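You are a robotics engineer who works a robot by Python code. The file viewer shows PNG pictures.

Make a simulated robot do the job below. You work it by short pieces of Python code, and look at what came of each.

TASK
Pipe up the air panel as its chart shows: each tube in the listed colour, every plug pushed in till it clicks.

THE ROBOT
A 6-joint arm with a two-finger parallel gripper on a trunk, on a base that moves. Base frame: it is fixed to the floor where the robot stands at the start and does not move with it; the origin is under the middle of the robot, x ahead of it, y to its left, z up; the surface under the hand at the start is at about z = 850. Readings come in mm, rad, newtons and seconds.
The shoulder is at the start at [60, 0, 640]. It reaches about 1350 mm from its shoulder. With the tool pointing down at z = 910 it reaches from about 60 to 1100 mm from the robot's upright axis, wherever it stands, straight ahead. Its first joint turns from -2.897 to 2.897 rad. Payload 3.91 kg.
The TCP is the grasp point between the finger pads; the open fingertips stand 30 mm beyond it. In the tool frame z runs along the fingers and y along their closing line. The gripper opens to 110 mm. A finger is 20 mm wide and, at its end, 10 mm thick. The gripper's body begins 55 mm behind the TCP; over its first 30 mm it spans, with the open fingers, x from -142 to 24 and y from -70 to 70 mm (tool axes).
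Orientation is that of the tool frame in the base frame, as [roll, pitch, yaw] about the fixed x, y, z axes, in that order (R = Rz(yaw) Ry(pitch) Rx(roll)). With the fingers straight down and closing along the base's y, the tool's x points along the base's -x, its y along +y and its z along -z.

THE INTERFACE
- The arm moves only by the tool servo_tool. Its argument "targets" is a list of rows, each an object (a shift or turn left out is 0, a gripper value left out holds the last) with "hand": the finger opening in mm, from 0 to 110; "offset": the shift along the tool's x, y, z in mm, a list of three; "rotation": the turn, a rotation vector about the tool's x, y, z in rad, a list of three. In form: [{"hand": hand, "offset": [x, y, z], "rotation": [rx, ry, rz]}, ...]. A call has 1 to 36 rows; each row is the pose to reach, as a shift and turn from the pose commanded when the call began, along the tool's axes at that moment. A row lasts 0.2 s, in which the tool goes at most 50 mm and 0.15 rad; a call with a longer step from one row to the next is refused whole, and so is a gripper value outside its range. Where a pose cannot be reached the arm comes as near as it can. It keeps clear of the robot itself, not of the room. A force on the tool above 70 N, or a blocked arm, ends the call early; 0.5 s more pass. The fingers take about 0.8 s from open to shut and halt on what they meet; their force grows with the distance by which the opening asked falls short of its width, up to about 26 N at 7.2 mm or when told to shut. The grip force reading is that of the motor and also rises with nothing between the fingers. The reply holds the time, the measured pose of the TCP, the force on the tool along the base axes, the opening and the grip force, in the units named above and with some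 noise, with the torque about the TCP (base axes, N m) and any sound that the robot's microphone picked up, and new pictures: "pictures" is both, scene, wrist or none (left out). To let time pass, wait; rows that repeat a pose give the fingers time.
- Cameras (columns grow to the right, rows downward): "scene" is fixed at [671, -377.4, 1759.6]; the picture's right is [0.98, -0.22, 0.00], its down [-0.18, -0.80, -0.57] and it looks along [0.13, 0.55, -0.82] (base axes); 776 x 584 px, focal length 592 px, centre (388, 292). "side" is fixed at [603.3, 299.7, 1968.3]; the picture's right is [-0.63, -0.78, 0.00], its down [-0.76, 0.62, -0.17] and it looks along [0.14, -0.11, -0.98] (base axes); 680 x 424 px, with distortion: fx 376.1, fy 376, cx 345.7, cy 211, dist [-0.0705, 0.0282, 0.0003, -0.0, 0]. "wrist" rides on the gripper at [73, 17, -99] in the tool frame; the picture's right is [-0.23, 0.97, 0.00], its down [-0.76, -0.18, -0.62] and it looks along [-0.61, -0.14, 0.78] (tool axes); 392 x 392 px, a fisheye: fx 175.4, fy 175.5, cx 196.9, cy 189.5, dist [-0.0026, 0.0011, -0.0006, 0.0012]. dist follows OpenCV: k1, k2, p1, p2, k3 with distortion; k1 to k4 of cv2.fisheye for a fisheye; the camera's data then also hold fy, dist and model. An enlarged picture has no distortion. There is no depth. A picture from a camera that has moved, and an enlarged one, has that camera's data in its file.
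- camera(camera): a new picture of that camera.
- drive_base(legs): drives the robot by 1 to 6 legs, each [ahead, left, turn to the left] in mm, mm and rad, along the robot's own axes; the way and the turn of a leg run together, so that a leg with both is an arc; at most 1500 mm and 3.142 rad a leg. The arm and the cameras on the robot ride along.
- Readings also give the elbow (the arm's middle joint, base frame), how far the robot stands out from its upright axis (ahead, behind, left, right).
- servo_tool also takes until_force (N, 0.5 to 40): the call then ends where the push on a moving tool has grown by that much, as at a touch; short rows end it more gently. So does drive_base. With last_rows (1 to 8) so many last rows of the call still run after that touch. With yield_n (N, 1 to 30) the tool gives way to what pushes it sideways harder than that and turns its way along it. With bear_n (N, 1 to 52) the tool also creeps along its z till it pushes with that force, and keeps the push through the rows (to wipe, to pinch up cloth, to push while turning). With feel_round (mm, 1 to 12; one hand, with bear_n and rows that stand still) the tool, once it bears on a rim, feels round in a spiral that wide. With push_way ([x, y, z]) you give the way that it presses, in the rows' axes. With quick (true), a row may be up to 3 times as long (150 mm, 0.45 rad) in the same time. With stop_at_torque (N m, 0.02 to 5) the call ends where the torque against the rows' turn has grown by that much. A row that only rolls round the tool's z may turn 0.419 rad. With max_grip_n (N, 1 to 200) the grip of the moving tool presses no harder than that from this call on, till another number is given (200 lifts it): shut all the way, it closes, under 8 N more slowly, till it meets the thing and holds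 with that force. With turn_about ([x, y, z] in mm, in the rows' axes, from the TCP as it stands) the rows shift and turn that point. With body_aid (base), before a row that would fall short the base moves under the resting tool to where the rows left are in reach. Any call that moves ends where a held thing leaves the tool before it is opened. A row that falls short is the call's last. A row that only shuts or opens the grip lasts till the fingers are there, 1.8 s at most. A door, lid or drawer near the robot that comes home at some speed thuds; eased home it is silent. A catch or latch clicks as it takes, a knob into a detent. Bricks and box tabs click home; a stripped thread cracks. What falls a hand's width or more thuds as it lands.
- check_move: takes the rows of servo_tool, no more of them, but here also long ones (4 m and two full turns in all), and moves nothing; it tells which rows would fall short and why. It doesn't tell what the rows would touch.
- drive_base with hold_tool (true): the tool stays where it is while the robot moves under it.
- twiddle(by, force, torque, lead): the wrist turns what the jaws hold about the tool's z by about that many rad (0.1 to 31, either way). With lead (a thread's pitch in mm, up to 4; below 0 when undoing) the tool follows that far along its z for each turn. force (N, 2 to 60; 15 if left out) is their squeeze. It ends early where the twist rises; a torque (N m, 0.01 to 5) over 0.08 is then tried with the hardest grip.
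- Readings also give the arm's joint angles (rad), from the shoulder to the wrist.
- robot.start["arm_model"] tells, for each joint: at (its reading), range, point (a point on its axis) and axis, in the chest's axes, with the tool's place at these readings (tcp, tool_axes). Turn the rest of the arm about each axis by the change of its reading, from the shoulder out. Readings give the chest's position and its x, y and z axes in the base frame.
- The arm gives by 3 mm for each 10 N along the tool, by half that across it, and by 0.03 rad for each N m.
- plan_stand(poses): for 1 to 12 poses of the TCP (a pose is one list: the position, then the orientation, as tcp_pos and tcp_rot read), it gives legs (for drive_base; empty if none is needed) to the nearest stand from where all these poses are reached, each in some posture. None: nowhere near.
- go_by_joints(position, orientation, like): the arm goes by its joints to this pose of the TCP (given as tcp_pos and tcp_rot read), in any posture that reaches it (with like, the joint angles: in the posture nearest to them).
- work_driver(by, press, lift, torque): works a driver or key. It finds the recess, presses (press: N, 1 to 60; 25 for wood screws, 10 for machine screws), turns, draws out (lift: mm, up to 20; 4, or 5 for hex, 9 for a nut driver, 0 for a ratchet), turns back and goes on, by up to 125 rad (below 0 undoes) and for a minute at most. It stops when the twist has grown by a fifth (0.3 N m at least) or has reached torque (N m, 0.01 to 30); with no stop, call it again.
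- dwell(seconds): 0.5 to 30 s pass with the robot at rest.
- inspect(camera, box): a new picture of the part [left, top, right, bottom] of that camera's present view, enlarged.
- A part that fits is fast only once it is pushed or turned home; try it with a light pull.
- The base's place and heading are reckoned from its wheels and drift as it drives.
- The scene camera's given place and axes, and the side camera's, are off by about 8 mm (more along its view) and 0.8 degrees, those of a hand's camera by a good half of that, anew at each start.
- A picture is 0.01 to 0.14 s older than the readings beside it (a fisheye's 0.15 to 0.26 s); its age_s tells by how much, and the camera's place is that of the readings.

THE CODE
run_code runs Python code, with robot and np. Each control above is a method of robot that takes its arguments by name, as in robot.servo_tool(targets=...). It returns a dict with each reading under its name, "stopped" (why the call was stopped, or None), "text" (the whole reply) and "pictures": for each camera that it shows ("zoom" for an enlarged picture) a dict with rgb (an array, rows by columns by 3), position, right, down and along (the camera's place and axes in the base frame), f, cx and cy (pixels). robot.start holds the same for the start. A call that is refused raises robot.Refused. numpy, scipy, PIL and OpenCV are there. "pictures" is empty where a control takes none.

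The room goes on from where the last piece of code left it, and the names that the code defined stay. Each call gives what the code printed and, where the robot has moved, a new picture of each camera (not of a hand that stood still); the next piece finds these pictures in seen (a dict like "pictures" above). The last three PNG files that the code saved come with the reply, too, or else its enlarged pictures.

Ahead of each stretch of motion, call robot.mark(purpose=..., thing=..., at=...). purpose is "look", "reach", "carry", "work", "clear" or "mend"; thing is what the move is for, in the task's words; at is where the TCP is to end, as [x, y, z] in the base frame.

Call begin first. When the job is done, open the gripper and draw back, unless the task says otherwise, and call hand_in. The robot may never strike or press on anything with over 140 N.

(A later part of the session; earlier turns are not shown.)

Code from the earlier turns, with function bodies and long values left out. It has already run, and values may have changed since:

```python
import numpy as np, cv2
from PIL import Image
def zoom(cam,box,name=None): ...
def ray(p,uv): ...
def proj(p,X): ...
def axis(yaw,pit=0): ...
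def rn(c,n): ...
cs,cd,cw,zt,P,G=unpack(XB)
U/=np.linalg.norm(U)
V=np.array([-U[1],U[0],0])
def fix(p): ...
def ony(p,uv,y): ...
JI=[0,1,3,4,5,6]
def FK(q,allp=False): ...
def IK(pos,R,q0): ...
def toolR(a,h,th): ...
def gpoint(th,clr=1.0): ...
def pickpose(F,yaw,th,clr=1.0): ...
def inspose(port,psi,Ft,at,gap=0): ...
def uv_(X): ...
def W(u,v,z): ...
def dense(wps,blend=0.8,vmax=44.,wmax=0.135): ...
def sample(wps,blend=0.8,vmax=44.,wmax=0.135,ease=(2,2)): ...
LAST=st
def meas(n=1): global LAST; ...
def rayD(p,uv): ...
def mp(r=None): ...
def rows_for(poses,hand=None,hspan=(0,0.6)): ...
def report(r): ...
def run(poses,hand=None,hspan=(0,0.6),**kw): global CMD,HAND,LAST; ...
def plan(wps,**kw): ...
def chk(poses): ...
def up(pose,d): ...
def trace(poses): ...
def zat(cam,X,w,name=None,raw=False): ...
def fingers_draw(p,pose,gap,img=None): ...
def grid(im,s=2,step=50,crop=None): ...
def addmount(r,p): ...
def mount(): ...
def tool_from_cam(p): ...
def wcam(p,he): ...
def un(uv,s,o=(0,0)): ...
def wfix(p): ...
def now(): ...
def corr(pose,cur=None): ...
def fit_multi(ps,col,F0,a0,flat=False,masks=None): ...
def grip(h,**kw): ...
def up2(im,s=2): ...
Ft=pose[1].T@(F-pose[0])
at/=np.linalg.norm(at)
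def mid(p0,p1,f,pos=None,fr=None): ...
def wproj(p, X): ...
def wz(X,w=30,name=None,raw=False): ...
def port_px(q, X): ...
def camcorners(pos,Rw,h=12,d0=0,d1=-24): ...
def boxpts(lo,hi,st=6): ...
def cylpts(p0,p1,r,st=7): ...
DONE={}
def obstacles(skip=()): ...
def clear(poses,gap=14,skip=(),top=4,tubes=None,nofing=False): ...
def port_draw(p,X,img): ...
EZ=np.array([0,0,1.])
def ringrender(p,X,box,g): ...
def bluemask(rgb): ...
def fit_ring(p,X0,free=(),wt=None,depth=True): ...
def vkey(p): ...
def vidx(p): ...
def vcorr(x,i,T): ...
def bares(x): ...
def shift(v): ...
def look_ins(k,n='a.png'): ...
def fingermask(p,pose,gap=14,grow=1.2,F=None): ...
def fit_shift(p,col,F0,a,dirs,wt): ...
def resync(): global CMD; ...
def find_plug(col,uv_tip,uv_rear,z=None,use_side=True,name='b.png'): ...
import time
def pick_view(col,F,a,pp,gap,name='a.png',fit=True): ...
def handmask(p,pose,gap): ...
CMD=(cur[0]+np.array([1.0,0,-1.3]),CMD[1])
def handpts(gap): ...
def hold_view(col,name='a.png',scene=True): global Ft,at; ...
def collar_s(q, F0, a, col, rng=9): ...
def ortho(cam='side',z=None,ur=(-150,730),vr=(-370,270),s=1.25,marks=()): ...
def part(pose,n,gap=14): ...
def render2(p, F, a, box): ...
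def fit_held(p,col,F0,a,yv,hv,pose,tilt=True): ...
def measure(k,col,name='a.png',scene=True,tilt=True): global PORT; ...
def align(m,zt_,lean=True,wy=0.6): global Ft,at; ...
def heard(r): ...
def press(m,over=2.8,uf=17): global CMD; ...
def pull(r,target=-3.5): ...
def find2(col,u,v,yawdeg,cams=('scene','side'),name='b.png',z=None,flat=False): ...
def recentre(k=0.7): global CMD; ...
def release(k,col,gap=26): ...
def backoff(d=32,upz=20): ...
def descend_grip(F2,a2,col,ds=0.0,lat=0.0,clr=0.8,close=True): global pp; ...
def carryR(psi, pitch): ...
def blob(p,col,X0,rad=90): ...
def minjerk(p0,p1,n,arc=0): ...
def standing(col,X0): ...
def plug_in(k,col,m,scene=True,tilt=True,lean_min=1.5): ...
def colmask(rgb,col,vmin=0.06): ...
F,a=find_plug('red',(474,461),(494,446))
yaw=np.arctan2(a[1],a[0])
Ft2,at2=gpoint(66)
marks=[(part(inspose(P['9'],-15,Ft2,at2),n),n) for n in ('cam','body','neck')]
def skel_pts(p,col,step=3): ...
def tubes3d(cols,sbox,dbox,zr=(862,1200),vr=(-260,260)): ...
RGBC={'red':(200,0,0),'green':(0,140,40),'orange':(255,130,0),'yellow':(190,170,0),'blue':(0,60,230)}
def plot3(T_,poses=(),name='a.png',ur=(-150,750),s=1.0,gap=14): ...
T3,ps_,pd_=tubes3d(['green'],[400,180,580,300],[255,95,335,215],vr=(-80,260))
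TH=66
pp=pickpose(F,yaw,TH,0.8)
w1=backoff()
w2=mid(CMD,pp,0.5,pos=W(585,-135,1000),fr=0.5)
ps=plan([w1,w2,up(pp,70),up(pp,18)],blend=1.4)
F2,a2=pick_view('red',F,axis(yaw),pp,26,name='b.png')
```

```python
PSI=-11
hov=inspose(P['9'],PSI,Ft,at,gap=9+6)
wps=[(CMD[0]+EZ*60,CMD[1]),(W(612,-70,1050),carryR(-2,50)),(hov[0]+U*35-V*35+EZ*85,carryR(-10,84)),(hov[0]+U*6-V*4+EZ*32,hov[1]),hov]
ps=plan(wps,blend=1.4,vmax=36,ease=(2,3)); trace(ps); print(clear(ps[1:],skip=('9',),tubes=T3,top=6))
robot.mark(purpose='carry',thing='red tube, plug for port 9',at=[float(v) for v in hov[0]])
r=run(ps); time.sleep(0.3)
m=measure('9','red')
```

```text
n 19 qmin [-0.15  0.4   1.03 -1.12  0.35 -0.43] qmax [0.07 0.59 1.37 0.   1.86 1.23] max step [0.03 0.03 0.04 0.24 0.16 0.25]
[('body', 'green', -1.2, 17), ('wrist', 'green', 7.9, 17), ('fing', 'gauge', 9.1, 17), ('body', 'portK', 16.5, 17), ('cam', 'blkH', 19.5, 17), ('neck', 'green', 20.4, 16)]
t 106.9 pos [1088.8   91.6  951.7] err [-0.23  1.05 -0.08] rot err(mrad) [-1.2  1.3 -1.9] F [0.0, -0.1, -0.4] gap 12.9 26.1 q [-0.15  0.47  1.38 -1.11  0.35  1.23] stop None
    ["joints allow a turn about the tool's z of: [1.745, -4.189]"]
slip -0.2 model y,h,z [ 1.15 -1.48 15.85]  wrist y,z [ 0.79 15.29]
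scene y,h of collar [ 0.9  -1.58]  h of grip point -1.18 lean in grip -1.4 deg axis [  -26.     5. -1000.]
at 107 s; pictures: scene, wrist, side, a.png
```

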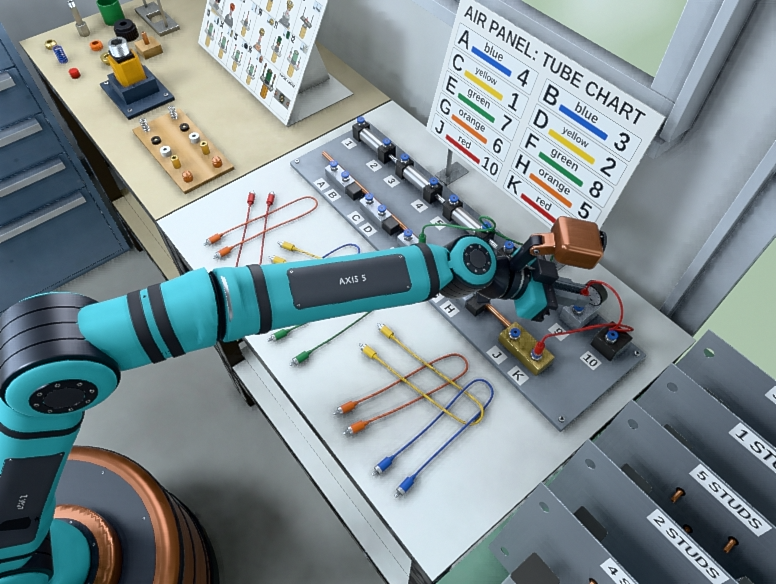

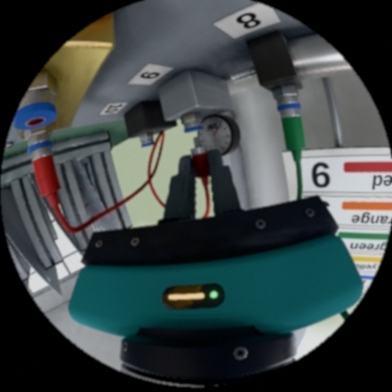

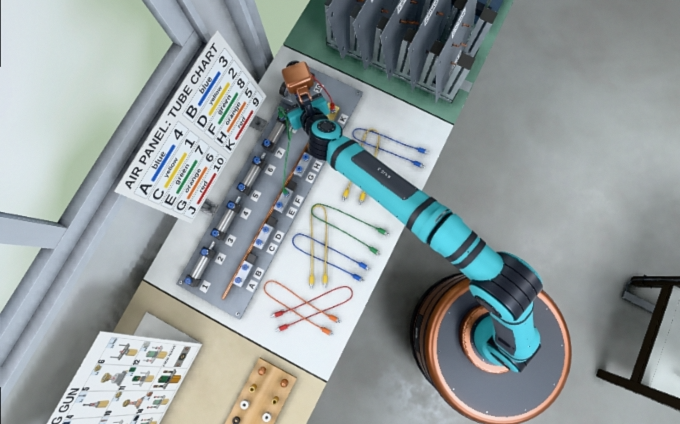

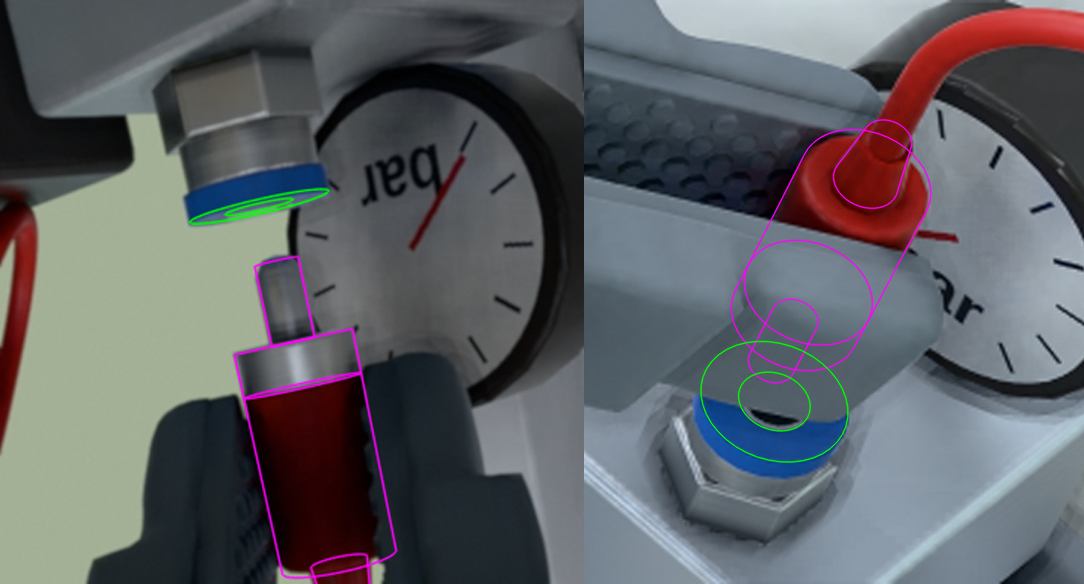

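```python
m,r=plug_in('9','red',m,tilt=False)
Image.fromarray(zoom('scene',[520,255,680,375])['rgb']).save('a.png')
```

```text
t 107.7 pos [1090.1   91.   947. ] err [-0.14  1.44 -0.49] rot err(mrad) [-2.   1.5 -1.7] F [-0.2, 0.2, -0.8] gap 12.9 25.7 q [-0.15  0.47  1.38 -1.13  0.35  1.25] stop None
    ["joints allow a turn about the tool's z of: [1.745, -4.189]"]
slip 0.0 model y,h,z [-0.34  0.53 10.39]  wrist y,z [-0.81 12.43]
scene y,h of collar [-1.22 -0.13]  h of grip point -0.13 lean in grip -0.0 deg axis [   -3.    -1. -1000.]
t 110.0 pos [1090.1   90.7  936.3] err [-0.47  0.13  4.03] rot err(mrad) [-1.1 -6.8 -1.1] F [-0.5, 1.1, 9.1] gap 12.9 25.8 q [-0.15  0.48  1.4  -1.21  0.34  1.33] stop None
    ["joints allow a turn about the tool's z of: [1.745, -4.363]", 'heard: snap']
torque [-0.04, -0.23, 0.0]
t 110.7 pos [1090.4   90.7  936.6] err [-0.17  0.13 -1.34] rot err(mrad) [-1.1  6.4 -2.7] F [-3.3, 0.1, -1.8] gap 12.9 26.0 q [-0.15  0.48  1.39 -1.16  0.34  1.28] stop None
    ["joints allow a turn about the tool's z of: [1.745, -4.189]"]
pull: rose 0.4 for 5.7 commanded
at 111 s; pictures: scene, wrist, side, b.png, c.png, a.png
```

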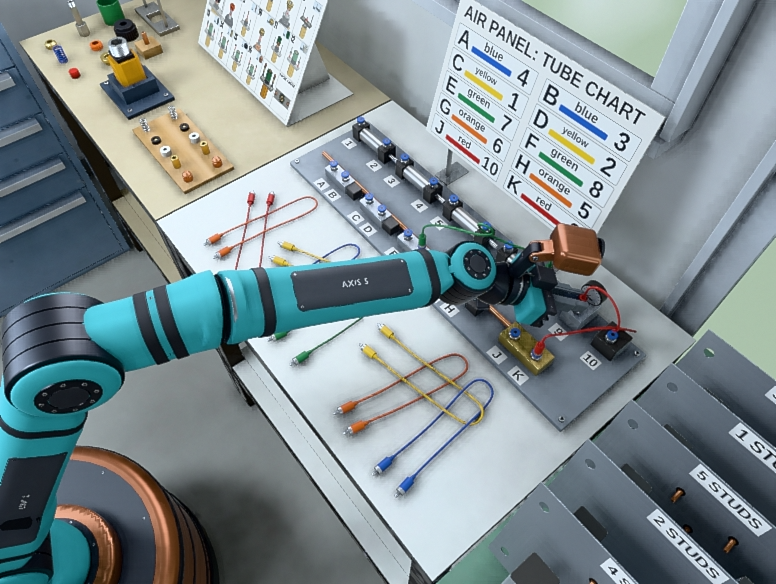

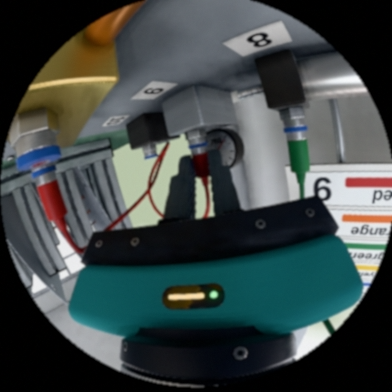

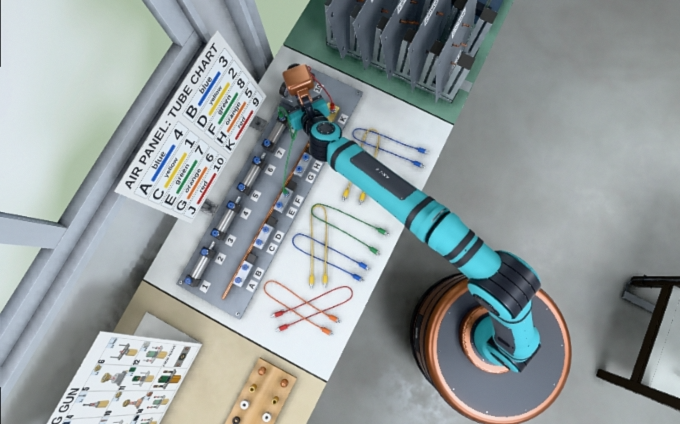

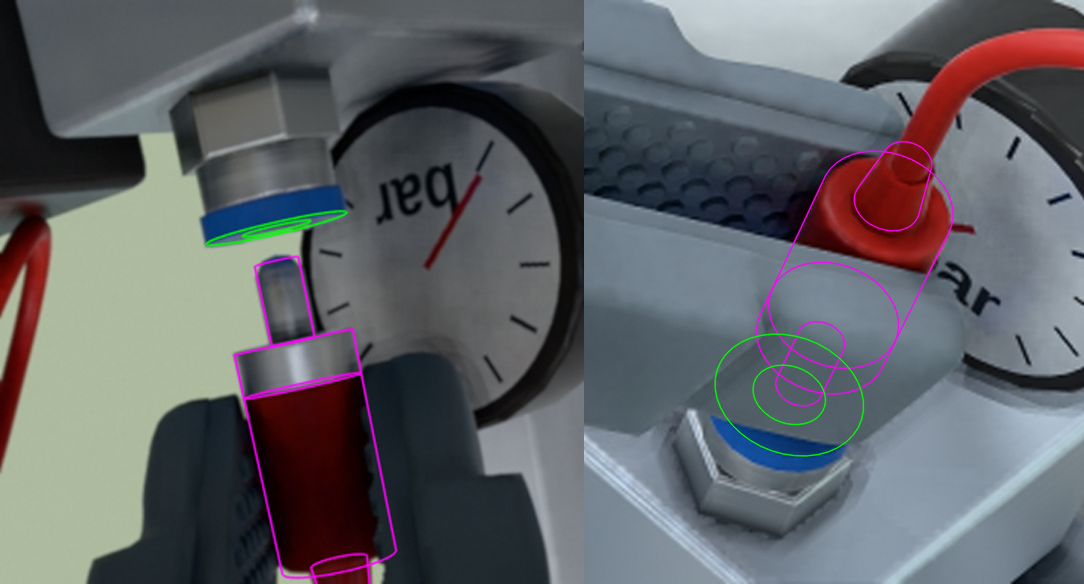

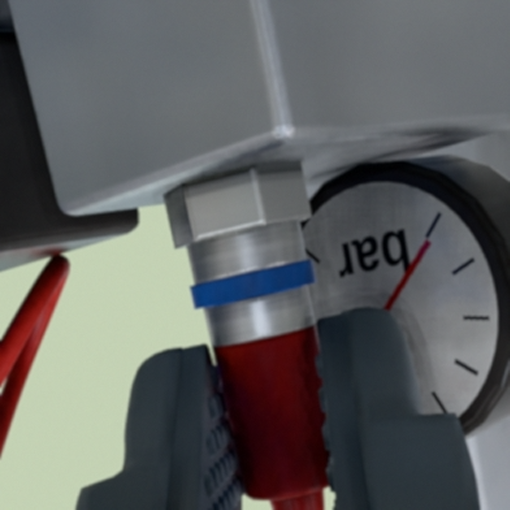

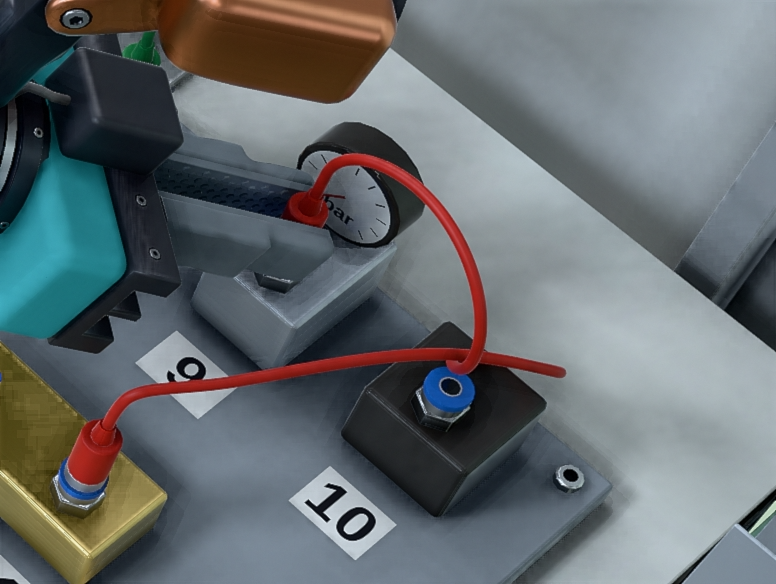

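```python
def pull(r,target=-3.8):
    d=(r['ft_force'][2]-target)*0.5
    z0=now()[0][2]; r=run([shift([0,0,d*0.55]),shift([0,0,d])]); print('pull: rose %.1f for %.1f commanded'%(now()[0][2]-z0,d)); return r
F,a=find_plug('green',(264,341),(282,331))
yaw=np.arctan2(a[1],a[0]); F[2]=zt+7; TH=66; pp=pickpose(F,yaw,TH,0.8)
DONE['9']='red'
w1=backoff(20,16); w2=(w1[0]+EZ*55-V*45+U*8,CMD[1]); w3=mid(CMD,pp,0.5,pos=W(480,-150,1050),fr=0.3); w4=mid(CMD,pp,0.5,pos=W(300,-290,1010),fr=0.85)
ps=plan([w1,w2,w3,w4,up(pp,60),up(pp,18)],blend=1.3); trace(ps); print(clear(ps[1:],gap=20,tubes=T3,top=6))
```

```text
F [593.95 186.28 858.4 ] uv [ 249.52 -316.61  858.4 ] yaw -164.1 pitch 9.8
n 19 qmin [-0.33  0.07  1.4  -1.15  0.34  0.05] qmax [-0.11  0.47  1.74  0.02  1.71  1.28] max step [0.03 0.06 0.04 0.22 0.13 0.24]
[('body', 'green', 4.4, 0), ('fing', 'port9', 11.8, 0), ('fing', 'table', 18.8, 17), ('wrist', 'green', 26.0, 0), ('neck', 'green', 27.9, 0), ('body', 'portK', 32.7, 0)]
at 111 s; pictures: b.png
```

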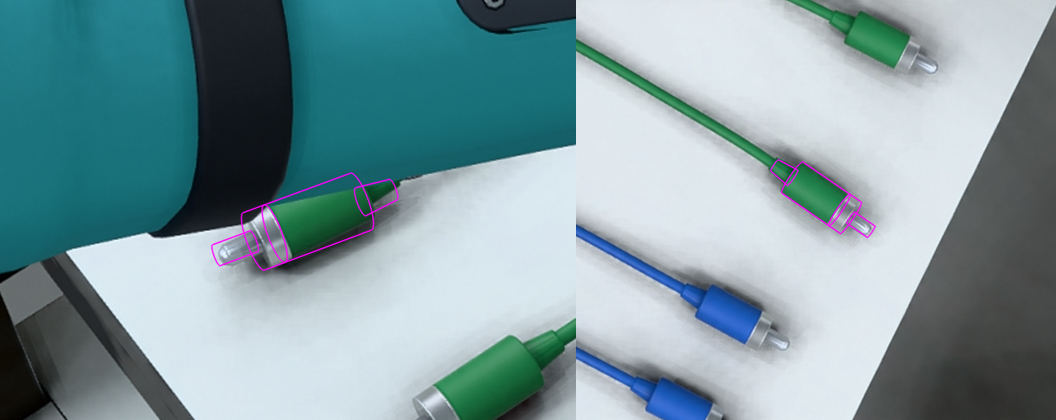

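```python
F,a=find2('green',248,-302,-164,cams=('side',))
yaw=np.arctan2(a[1],a[0]); pp=pickpose(F,yaw,TH,0.8)
r=release('9','red',gap=20)
w1=backoff(20,16); w2=(w1[0]+EZ*55-V*45+U*8,CMD[1]); w3=mid(CMD,pp,0.5,pos=W(480,-150,1050),fr=0.3); w4=mid(CMD,pp,0.5,pos=W(300,-290,1010),fr=0.85)
ps=plan([w1,w2,w3,w4,up(pp,60),up(pp,18)],blend=1.3)
robot.mark(purpose='reach',thing='green tube, first plug',at=[float(v) for v in pp[0]])
r=run(ps,hand=26,hspan=(0.4,0.8))
F2,a2=pick_view('green',F,axis(yaw),pp,26,name='b.png')
if np.linalg.norm(F2-F)<3: r=descend_grip(F2,a2,'green',ds=0.5)
T3,ps_,pd_=tubes3d(['green','red'],[400,180,680,400],[250,45,370,215],vr=(-80,175))
plot3(T3,[inspose(P['E'],-25,Ft,at),inspose(P['10'],33,Ft,at)],name='c.png')
```

```text
F [594.93 186.58 857.19] uv [ 249.65 -315.59  857.19] yaw -163.7 pitch 0.0
t 111.4 pos [1090.7   90.4  937.4] err [ 0.13 -0.17  0.46] rot err(mrad) [-4.2 -1.2 -0.4] F [-0.2, 0.0, -0.3] gap 19.9 0.1 q [-0.15  0.48  1.4  -1.19  0.34  1.31] stop None
    ["joints allow a turn about the tool's z of: [1.745, -4.189]"]
t 115.8 pos [618.7 194.5 900. ] err [ 0.12  0.99 -0.47] rot err(mrad) [-0.6 -3.2  2.1] F [0.6, 0.3, 0.4] gap 26.0 0.1 q [-0.33  0.15  1.74  0.02  1.66  0.04] stop None
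    ["joints allow a turn about the tool's z of: [2.967, -2.967]"]
wrist sees plug at [ 0.5  -0.58  0.  ] yaw 0.1
t 117.0 pos [617.5 192.2 882.3] err [-1.47 -0.7  -0.32] rot err(mrad) [-0.6 -3.2  0.7] F [-0.3, -0.1, -1.1] gap 26.0 0.0 q [-0.33  0.16  1.76  0.02  1.63  0.04] stop None
    ["joints allow a turn about the tool's z of: [2.967, -2.967]"]
t 117.6 pos [617.3 192.4 882.2] err [-1.67 -0.5  -0.42] rot err(mrad) [-0.6 -3.2  0.7] F [0.2, 1.1, 1.2] gap 13.0 26.1 q [-0.33  0.16  1.76  0.02  1.63  0.04] stop None
    ['mean force: [-0.18, 0.44, 0.88]', "joints allow a turn about the tool's z of: [2.967, -2.967]"]
s 0.09999999999996767 Ft [12.15  0.   33.53] nominal [12.15  0.   33.29] theta 66.06886288931926
at 118 s; pictures: scene, wrist, side, b.png, a.png, c.png
```

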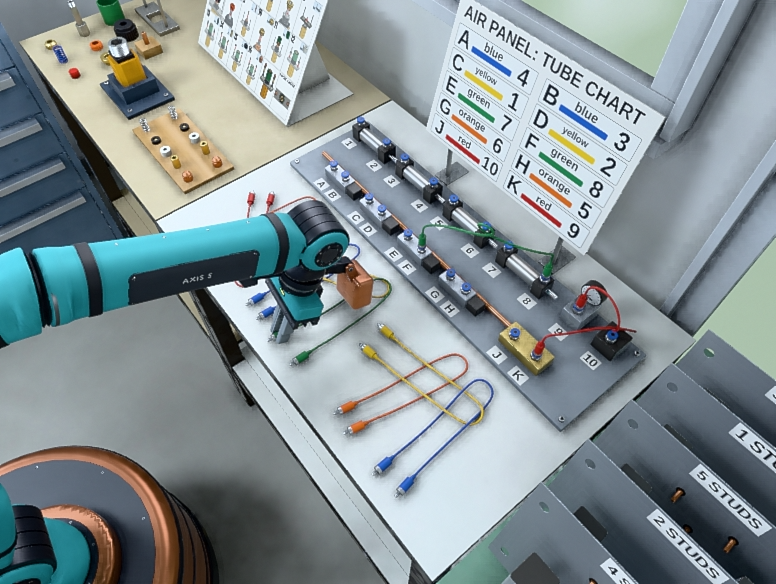

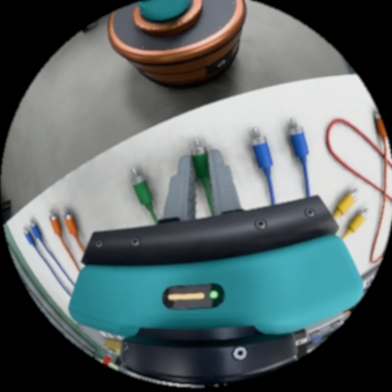

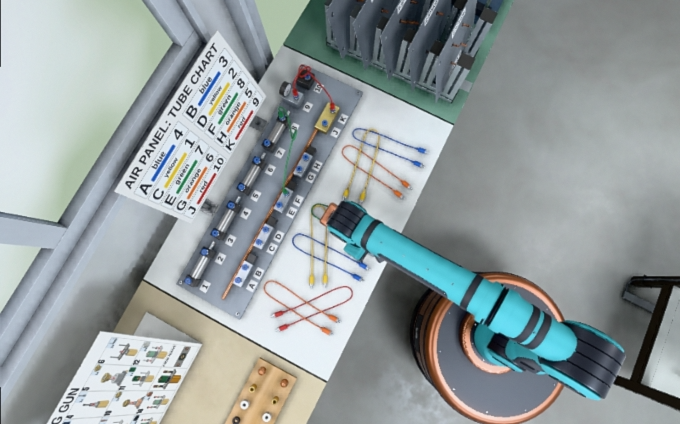

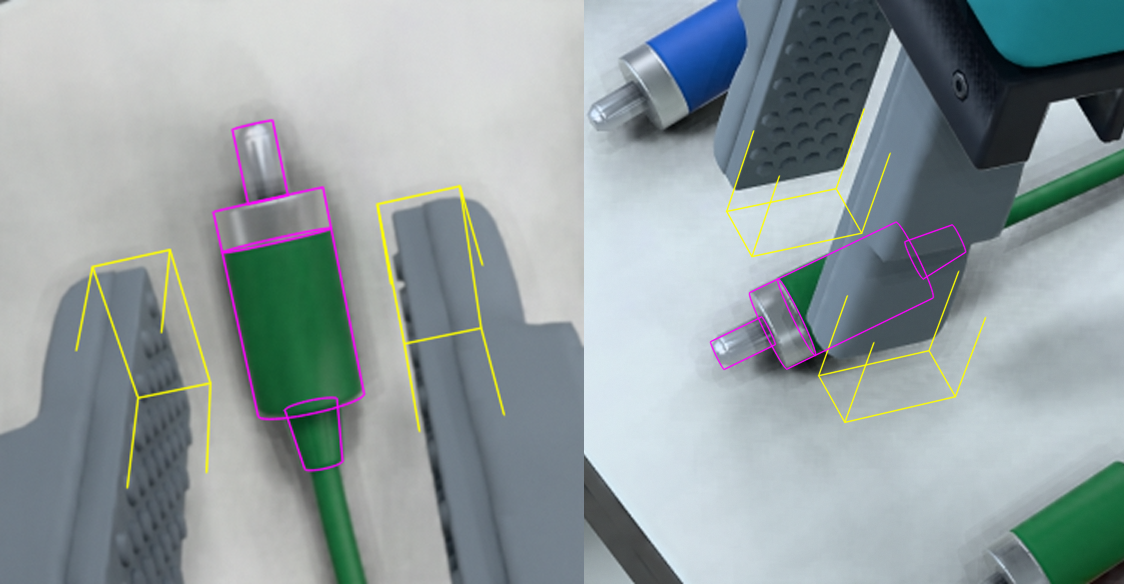

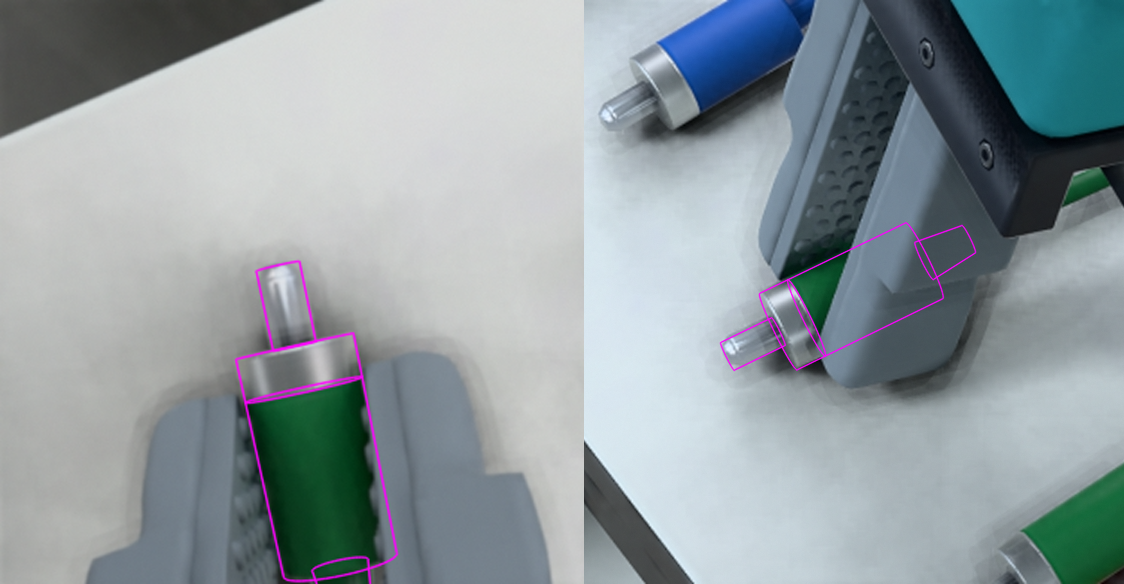

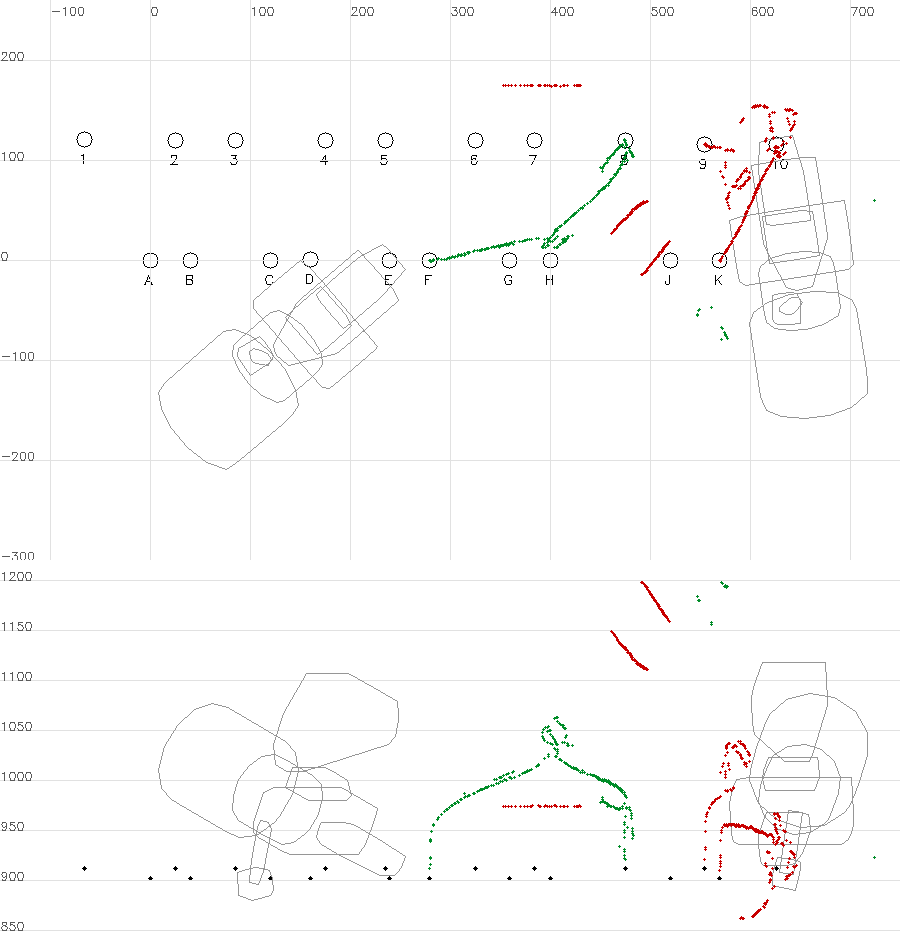

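```python
def clean3(T_):
    out={}
    for c,X in T_.items():
        q=np.array([uv_(x) for x in X]).reshape(-1,3); out[c]=X[(q[:,1]<165)&(q[:,2]<1130)]
    return out
T3=clean3(T3); T3['red']=T3['red'][(T3['red']-P['A'])@U>540]; T3['green']=T3['green'][(T3['green']-P['A'])@U<500]
PSI=-25
hov=inspose(P['E'],PSI,Ft,at,gap=9+6)
wps=[(CMD[0]+EZ*55+V*10,CMD[1]),(W(235,-170,1020),carryR(-5,48)),(hov[0]-U*15-V*20+EZ*55,carryR(-23,86)),up(hov,20),hov]
ps=plan(wps,blend=1.4,vmax=38,ease=(2,3)); trace(ps); print(clear(ps[1:],skip=('E',),tubes=T3,top=5))
robot.mark(purpose='carry',thing='green tube, plug for port E',at=[float(v) for v in hov[0]])
r=run(ps); time.sleep(0.3)
m=measure('E','green')
```

```text
n 18 qmin [-0.59  0.08  1.62 -1.33  0.9   0.04] qmax [-0.33  0.31  1.74  0.02  1.69  1.76] max step [0.03 0.05 0.04 0.19 0.1  0.2 ]
[('fing', 'portF', 15.6, 16), ('fing', 'green', 24.3, 16), ('fing', 'blkE', 32.4, 16), ('fing', 'blkF', 34.1, 16), ('fing', 'table', 35.3, 0)]
t 121.8 pos [854.9 337.9 940.2] err [-0.39  1.82 -0.99] rot err(mrad) [ 1.7 -1.8  3.9] F [-0.7, 0.4, 0.0] gap 13.0 26.1 q [-0.59  0.3   1.65 -1.33  0.93  1.77] stop None
    ["joints allow a turn about the tool's z of: [1.222, -4.712]"]
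slip -0.2 model y,h,z [ 0.94 -0.54 14.4 ]  wrist y,z [ 0.91 15.86]
scene y,h of collar [-0.08 -1.25]  h of grip point -0.96 lean in grip -1.0 deg axis [  -17.     9. -1000.]
at 122 s; pictures: scene, wrist, side, a.png
```

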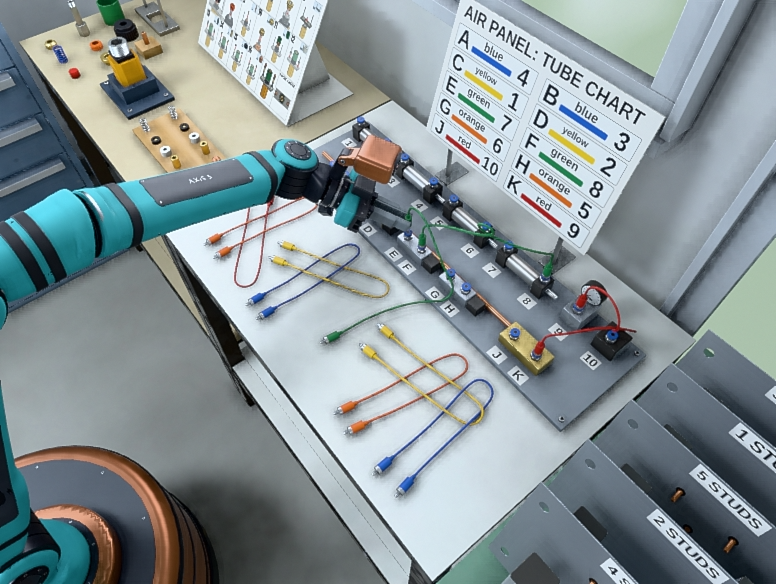

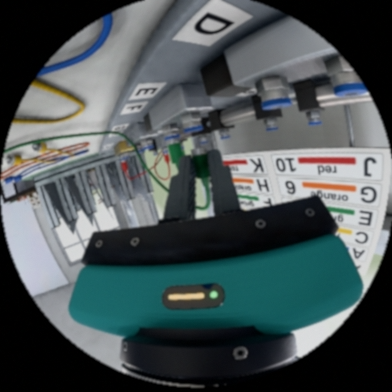

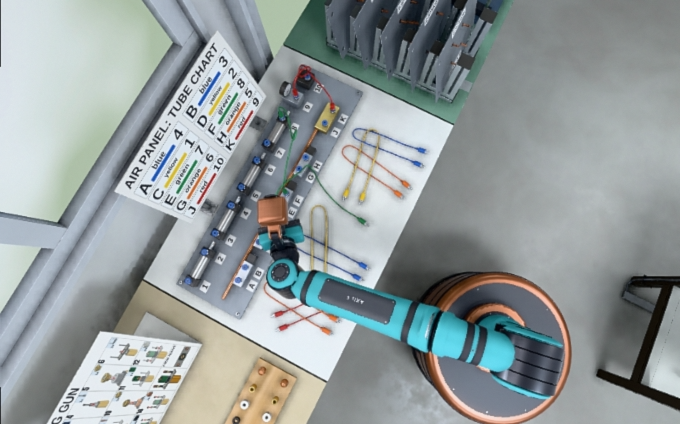

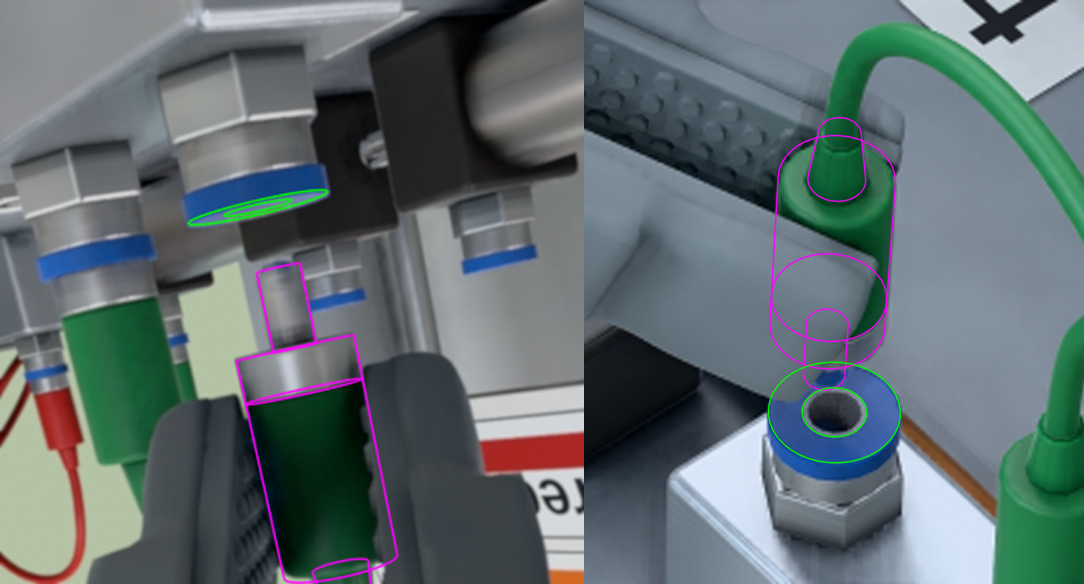

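```python
m,r=plug_in('E','green',m)
Image.fromarray(zoom('scene',[310,190,500,355])['rgb']).save('a.png')
```

```text
t 122.7 pos [855.  336.  935.9] err [-1.11  0.77 -0.43] rot err(mrad) [ 0.6 -0.2  0.2] F [-0.3, 0.0, -0.2] gap 13.0 26.1 q [-0.59  0.31  1.66 -1.34  0.93  1.77] stop None
    ["joints allow a turn about the tool's z of: [1.222, -4.712]"]
slip 0.0 model y,h,z [-1.44  0.32  9.73]  wrist y,z [-0.09 10.74]
scene y,h of collar [-0.74  0.33]  h of grip point 0.33 lean in grip -0.0 deg axis [    1.     2. -1000.]
t 124.6 pos [855.9 337.1 925. ] err [-0.09  1.33  2.22] rot err(mrad) [ -5.2 -10.7  -0.8] F [0.1, -2.9, 10.5] gap 13.0 26.1 q [-0.59  0.32  1.67 -1.36  0.93  1.81] stop None
    ["joints allow a turn about the tool's z of: [1.222, -4.712]", 'heard: snap']
torque [-0.19, -0.26, -0.03]
t 125.3 pos [856.2 337.1 925.3] err [ 0.21  1.33 -4.63] rot err(mrad) [-2.8  0.3 -2.3] F [-2.1, -3.4, -3.9] gap 13.0 26.5 q [-0.59  0.31  1.67 -1.35  0.93  1.79] stop None
    ["joints allow a turn about the tool's z of: [1.222, -4.712]"]
pull: rose 2.4 for 7.2 commanded
at 125 s; pictures: scene, wrist, side, b.png, c.png, a.png
```

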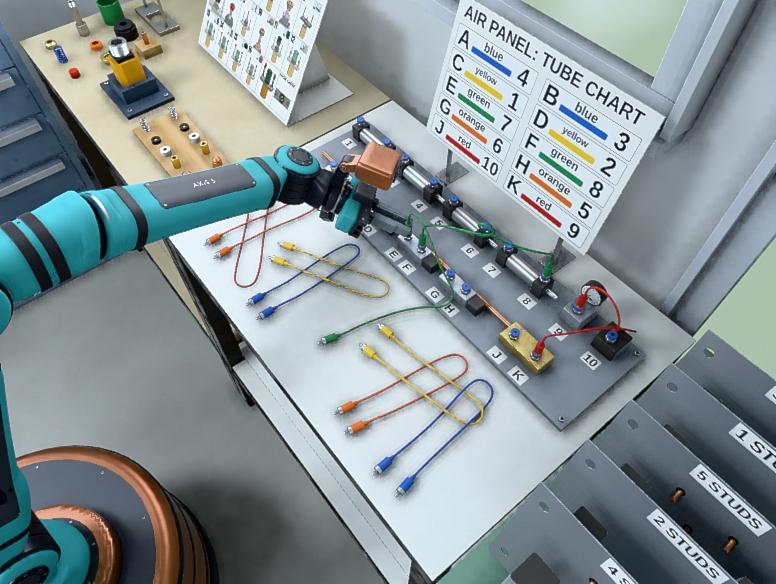

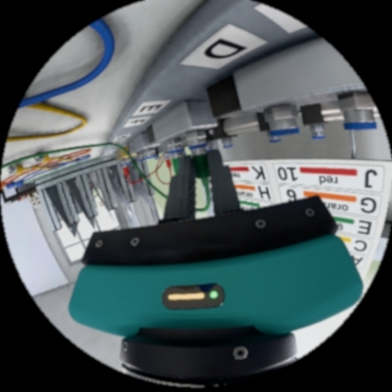

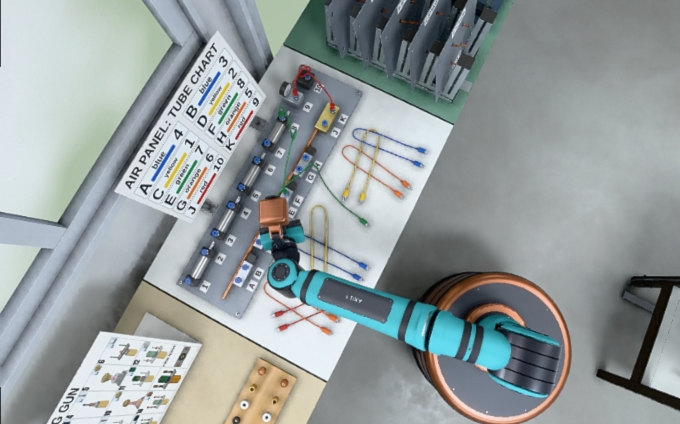

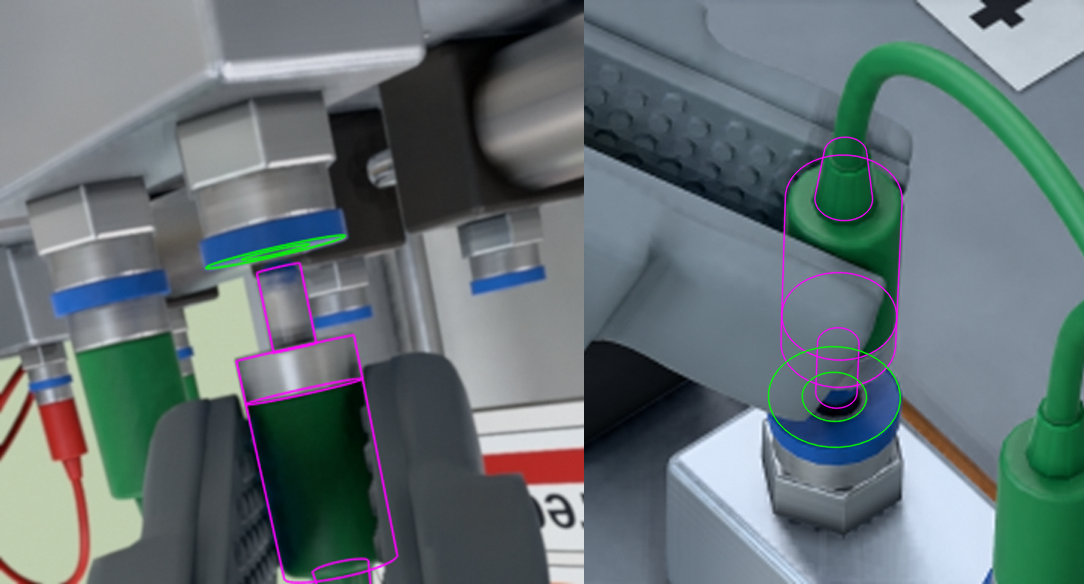

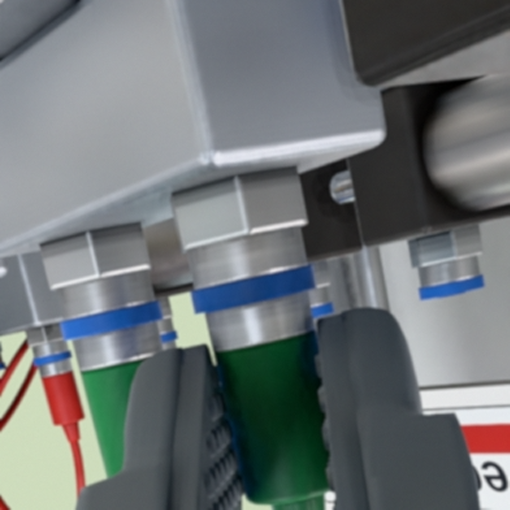

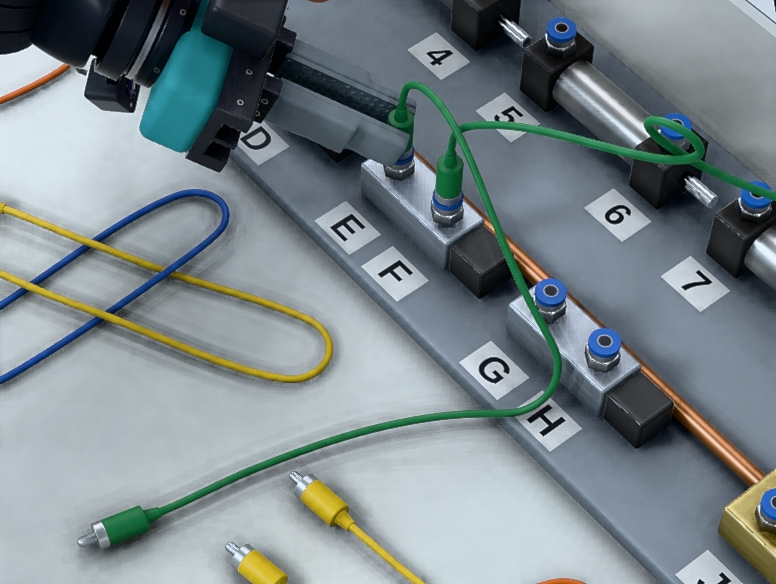

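```python
F,a=find_plug('green',(317,344),(339,334))
yaw=np.arctan2(a[1],a[0]); F[2]=zt+7; TH=65; pp=pickpose(F,yaw,TH,0.8)
DONE['E']='green'
Ft2,at2=gpoint(TH)
for psi in (-50,-46,-42,-38): ip=inspose(P['7'],psi,Ft2,at2); print(psi,clear([ip],skip=('7',),top=5,tubes=T3),IK(*ip,LAST['joint angles'])[0][JI])
print(clear([pp],gap=26,nofing=True))
r=release('E','green',gap=24)
w1=backoff(); w2=mid(CMD,pp,0.5,pos=W(240,-170,1000),fr=0.45)
ps=plan([w1,w2,up(pp,70),up(pp,18)],blend=1.4); trace(ps); print(clear(ps[1:],gap=26,tubes=T3))
robot.mark(purpose='reach',thing='green tube, second plug',at=[float(v) for v in pp[0]])
r=run(ps,hand=26,hspan=(0.4,0.8))
F2,a2=pick_view('green',F,axis(yaw),pp,26,name='b.png')
if np.linalg.norm(F2-F)<3: r=descend_grip(F2,a2,'green',ds=0.5)
```

```text
F [678.7  158.53 857.19] uv [ 309.67 -250.78  857.19] yaw -169.9 pitch -0.8
-50 [('cam', 'blk5', 2.7, 0), ('cam', 'port5', 4.7, 0), ('cam', 'cyl', 5.6, 0), ('stalk', 'blk5', 14.3, 0), ('stalk', 'port5', 14.3, 0)] [-0.44  0.65  1.11 -1.17  1.26  1.64]
-46 [('cam', 'blk5', 10.0, 0), ('cam', 'cyl', 14.5, 0), ('cam', 'port5', 15.1, 0), ('fing', 'blk7', 17.3, 0), ('body', 'green', 18.8, 0)] [-0.44  0.62  1.16 -1.18  1.19  1.63]
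-42 [('body', 'green', 10.5, 0), ('fing', 'blk7', 17.3, 0), ('cam', 'blk5', 19.3, 0), ('body', 'portF', 20.1, 0), ('fing', 'port6', 21.0, 0)] [-0.43  0.6   1.21 -1.19  1.11  1.62]
-38 [('body', 'green', 5.0, 0), ('fing', 'blk7', 17.3, 0), ('cam', 'pipe', 20.4, 0), ('fing', 'port6', 20.9, 0), ('body', 'portF', 21.2, 0)] [-0.43  0.57  1.25 -1.21  1.03  1.61]
[('orange', 'table', 19.4, 0), ('orange', 'panel', 24.7, 0), ('orange', 'blkF', 48.2, 0), ('orange', 'blkG', 49.0, 0)]
t 127.5 pos [856.1 335.2 928.1] err [ 0.11 -0.57 -0.83] rot err(mrad) [-1.9 -3.4 -5.8] F [-0.1, 0.0, -0.4] gap 23.9 0.1 q [-0.59  0.31  1.67 -1.35  0.93  1.79] stop None
    ["joints allow a turn about the tool's z of: [1.222, -4.712]"]
n 17 qmin [-0.61  0.11  1.51 -1.32  0.93  0.06] qmax [-0.24  0.31  1.68  0.03  1.76  1.77] max step [0.04 0.05 0.03 0.18 0.1  0.2 ]
[('fing', 'portE', 11.1, 0), ('fing', 'table', 18.8, 15), ('orange', 'panel', 34.7, 15), ('fing', 'blkD', 36.5, 0)]
t 131.6 pos [702.6 162.9 899.9] err [-0.76 -0.01 -0.51] rot err(mrad) [ 1.3  0.9 -2. ] F [0.1, 0.2, 0.6] gap 24.9 0.0 q [-0.24  0.28  1.58  0.03  1.72  0.07] stop None
    ["joints allow a turn about the tool's z of: [2.793, -2.967]"]
wrist sees plug at [-1.64  0.38  0.  ] yaw -0.0
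t 132.8 pos [702.  163.4 882.5] err [-1.71  0.86 -0.36] rot err(mrad) [ 1.3  0.9 -1.6] F [-0.2, -0.3, 0.3] gap 24.9 0.1 q [-0.24  0.28  1.6   0.03  1.69  0.06] stop None
    ["joints allow a turn about the tool's z of: [2.793, -2.967]"]
t 133.3 pos [702.5 163.2 882.4] err [-1.21  0.66 -0.46] rot err(mrad) [-0.1  3.7 -0.2] F [-0.6, -0.7, 1.0] gap 12.7 25.7 q [-0.24  0.28  1.6   0.03  1.69  0.06] stop None
    ['mean force: [-0.42, 0.44, 0.42]', "joints allow a turn about the tool's z of: [2.793, -2.967]"]
s -0.20000000000003126 Ft [11.33  0.   34.47] nominal [11.95  0.   33.62] theta 64.9090322285851
at 133 s; pictures: scene, wrist, side, b.png, a.png
```

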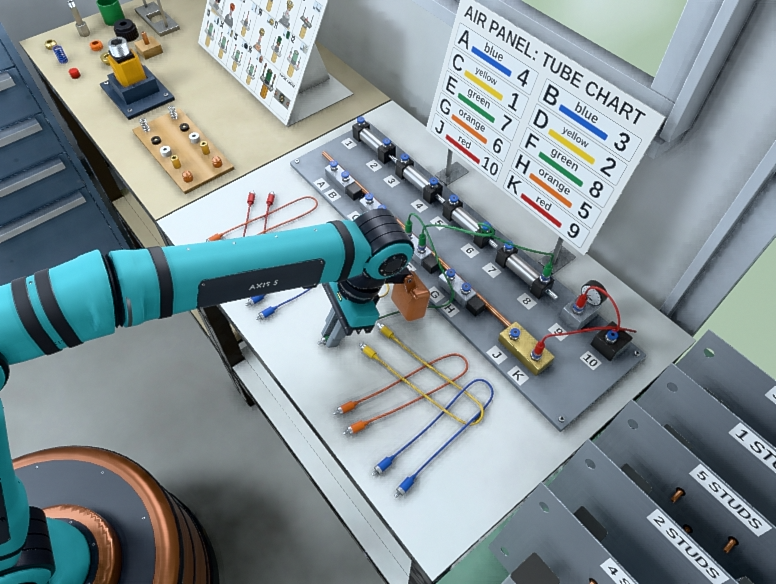

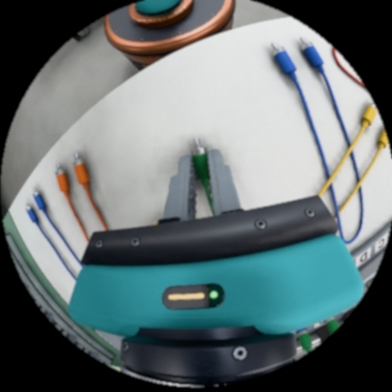

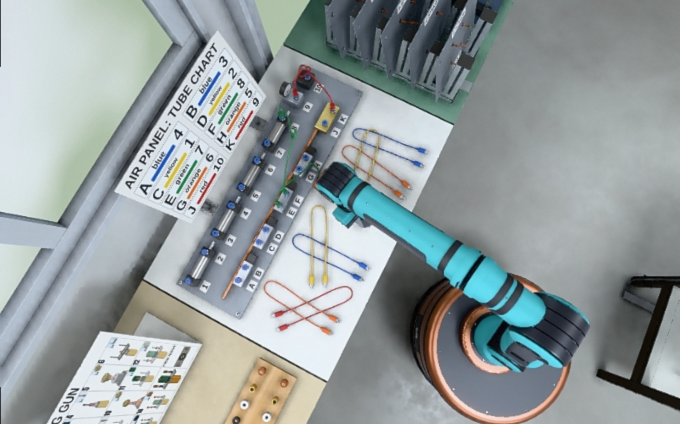

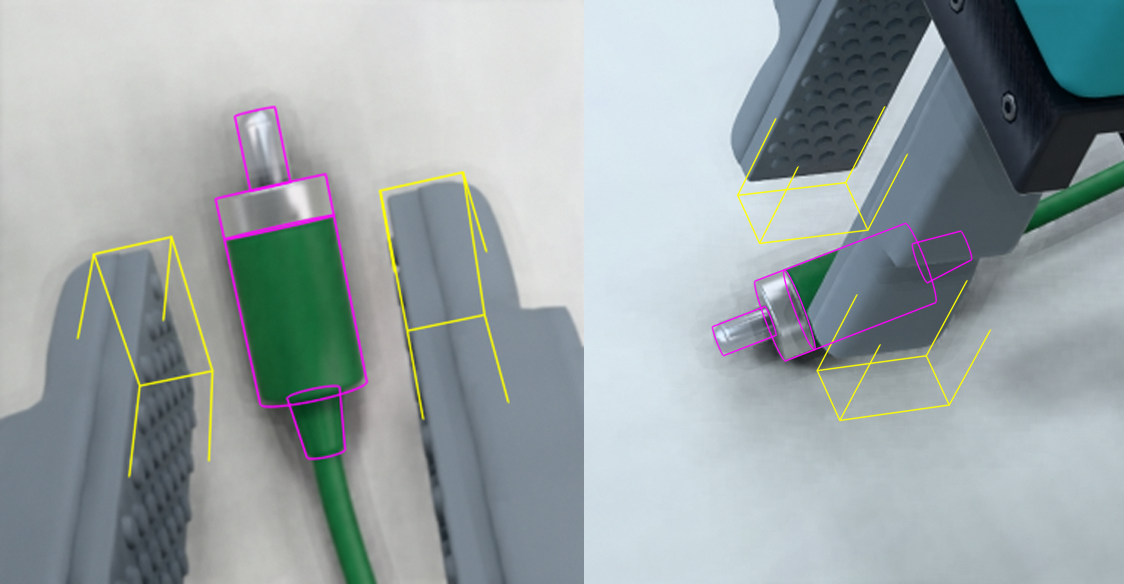

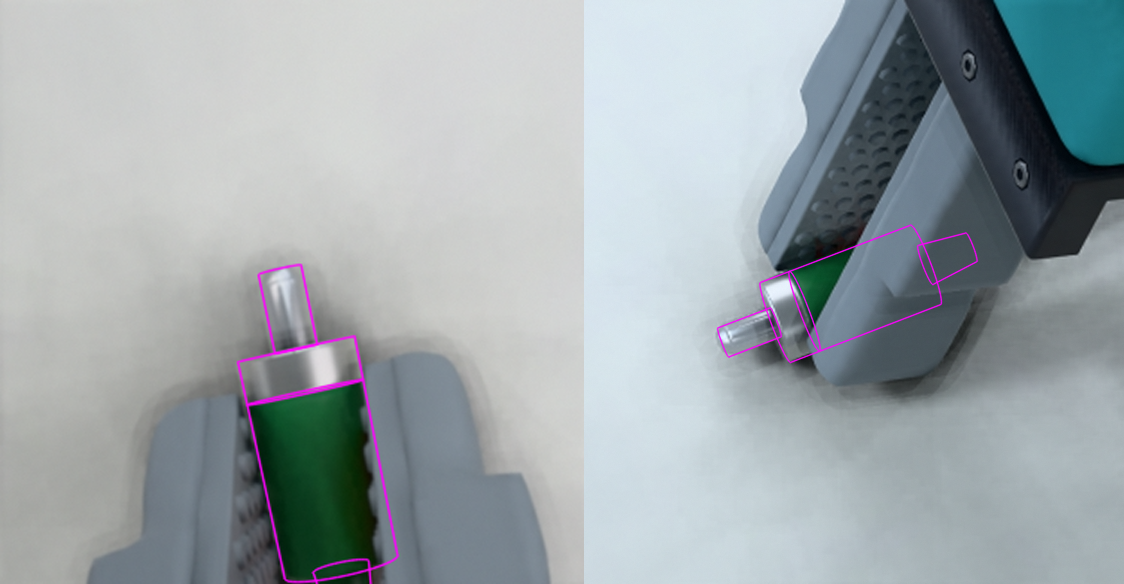

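```python
PSI=-44
hov=inspose(P['7'],PSI,Ft,at,gap=9+6)
pre=(hov[0]-U*22-V*4+EZ*62,hov[1])
wps=[(CMD[0]+EZ*60,CMD[1]),(W(265,-130,1075),carryR(-15,50)),(W(262,25,1090),carryR(-38,80)),pre]
ps=plan(wps,blend=1.5,vmax=36,ease=(2,2)); trace(ps); print(clear(ps[1:],skip=('7',),tubes=T3,top=5))
robot.mark(purpose='carry',thing='green tube, plug for port 7',at=[float(v) for v in hov[0]])
r=run(ps); time.sleep(0.5)
Image.fromarray(zoom('scene',[350,130,600,320])['rgb']).save('a.png')
Image.fromarray(zoom('side',[215,110,365,250])['rgb']).save('b.png')
```

```text
n 20 qmin [-0.52  0.16  1.08 -1.14  1.19  0.06] qmax [-0.24  0.59  1.58  0.03  1.75  1.51] max step [0.03 0.06 0.06 0.13 0.08 0.13]
[('body', 'chart', 28.6, 18), ('fing', 'table', 34.9, 0), ('body', 'green', 36.3, 18), ('orange', 'green', 50.4, 0), ('fing', 'green', 54.5, 15)]
t 137.8 pos [1013.8  280.9 1012.1] err [-1.98  1.81 -1.32] rot err(mrad) [0.4 0.8 4.8] F [-0.4, 0.2, 0.1] gap 12.7 25.7 q [-0.46  0.58  1.09 -1.14  1.22  1.52] stop None
    ["joints allow a turn about the tool's z of: [1.396, -4.538]"]
at 138 s; pictures: scene, wrist, side, a.png, b.png
```

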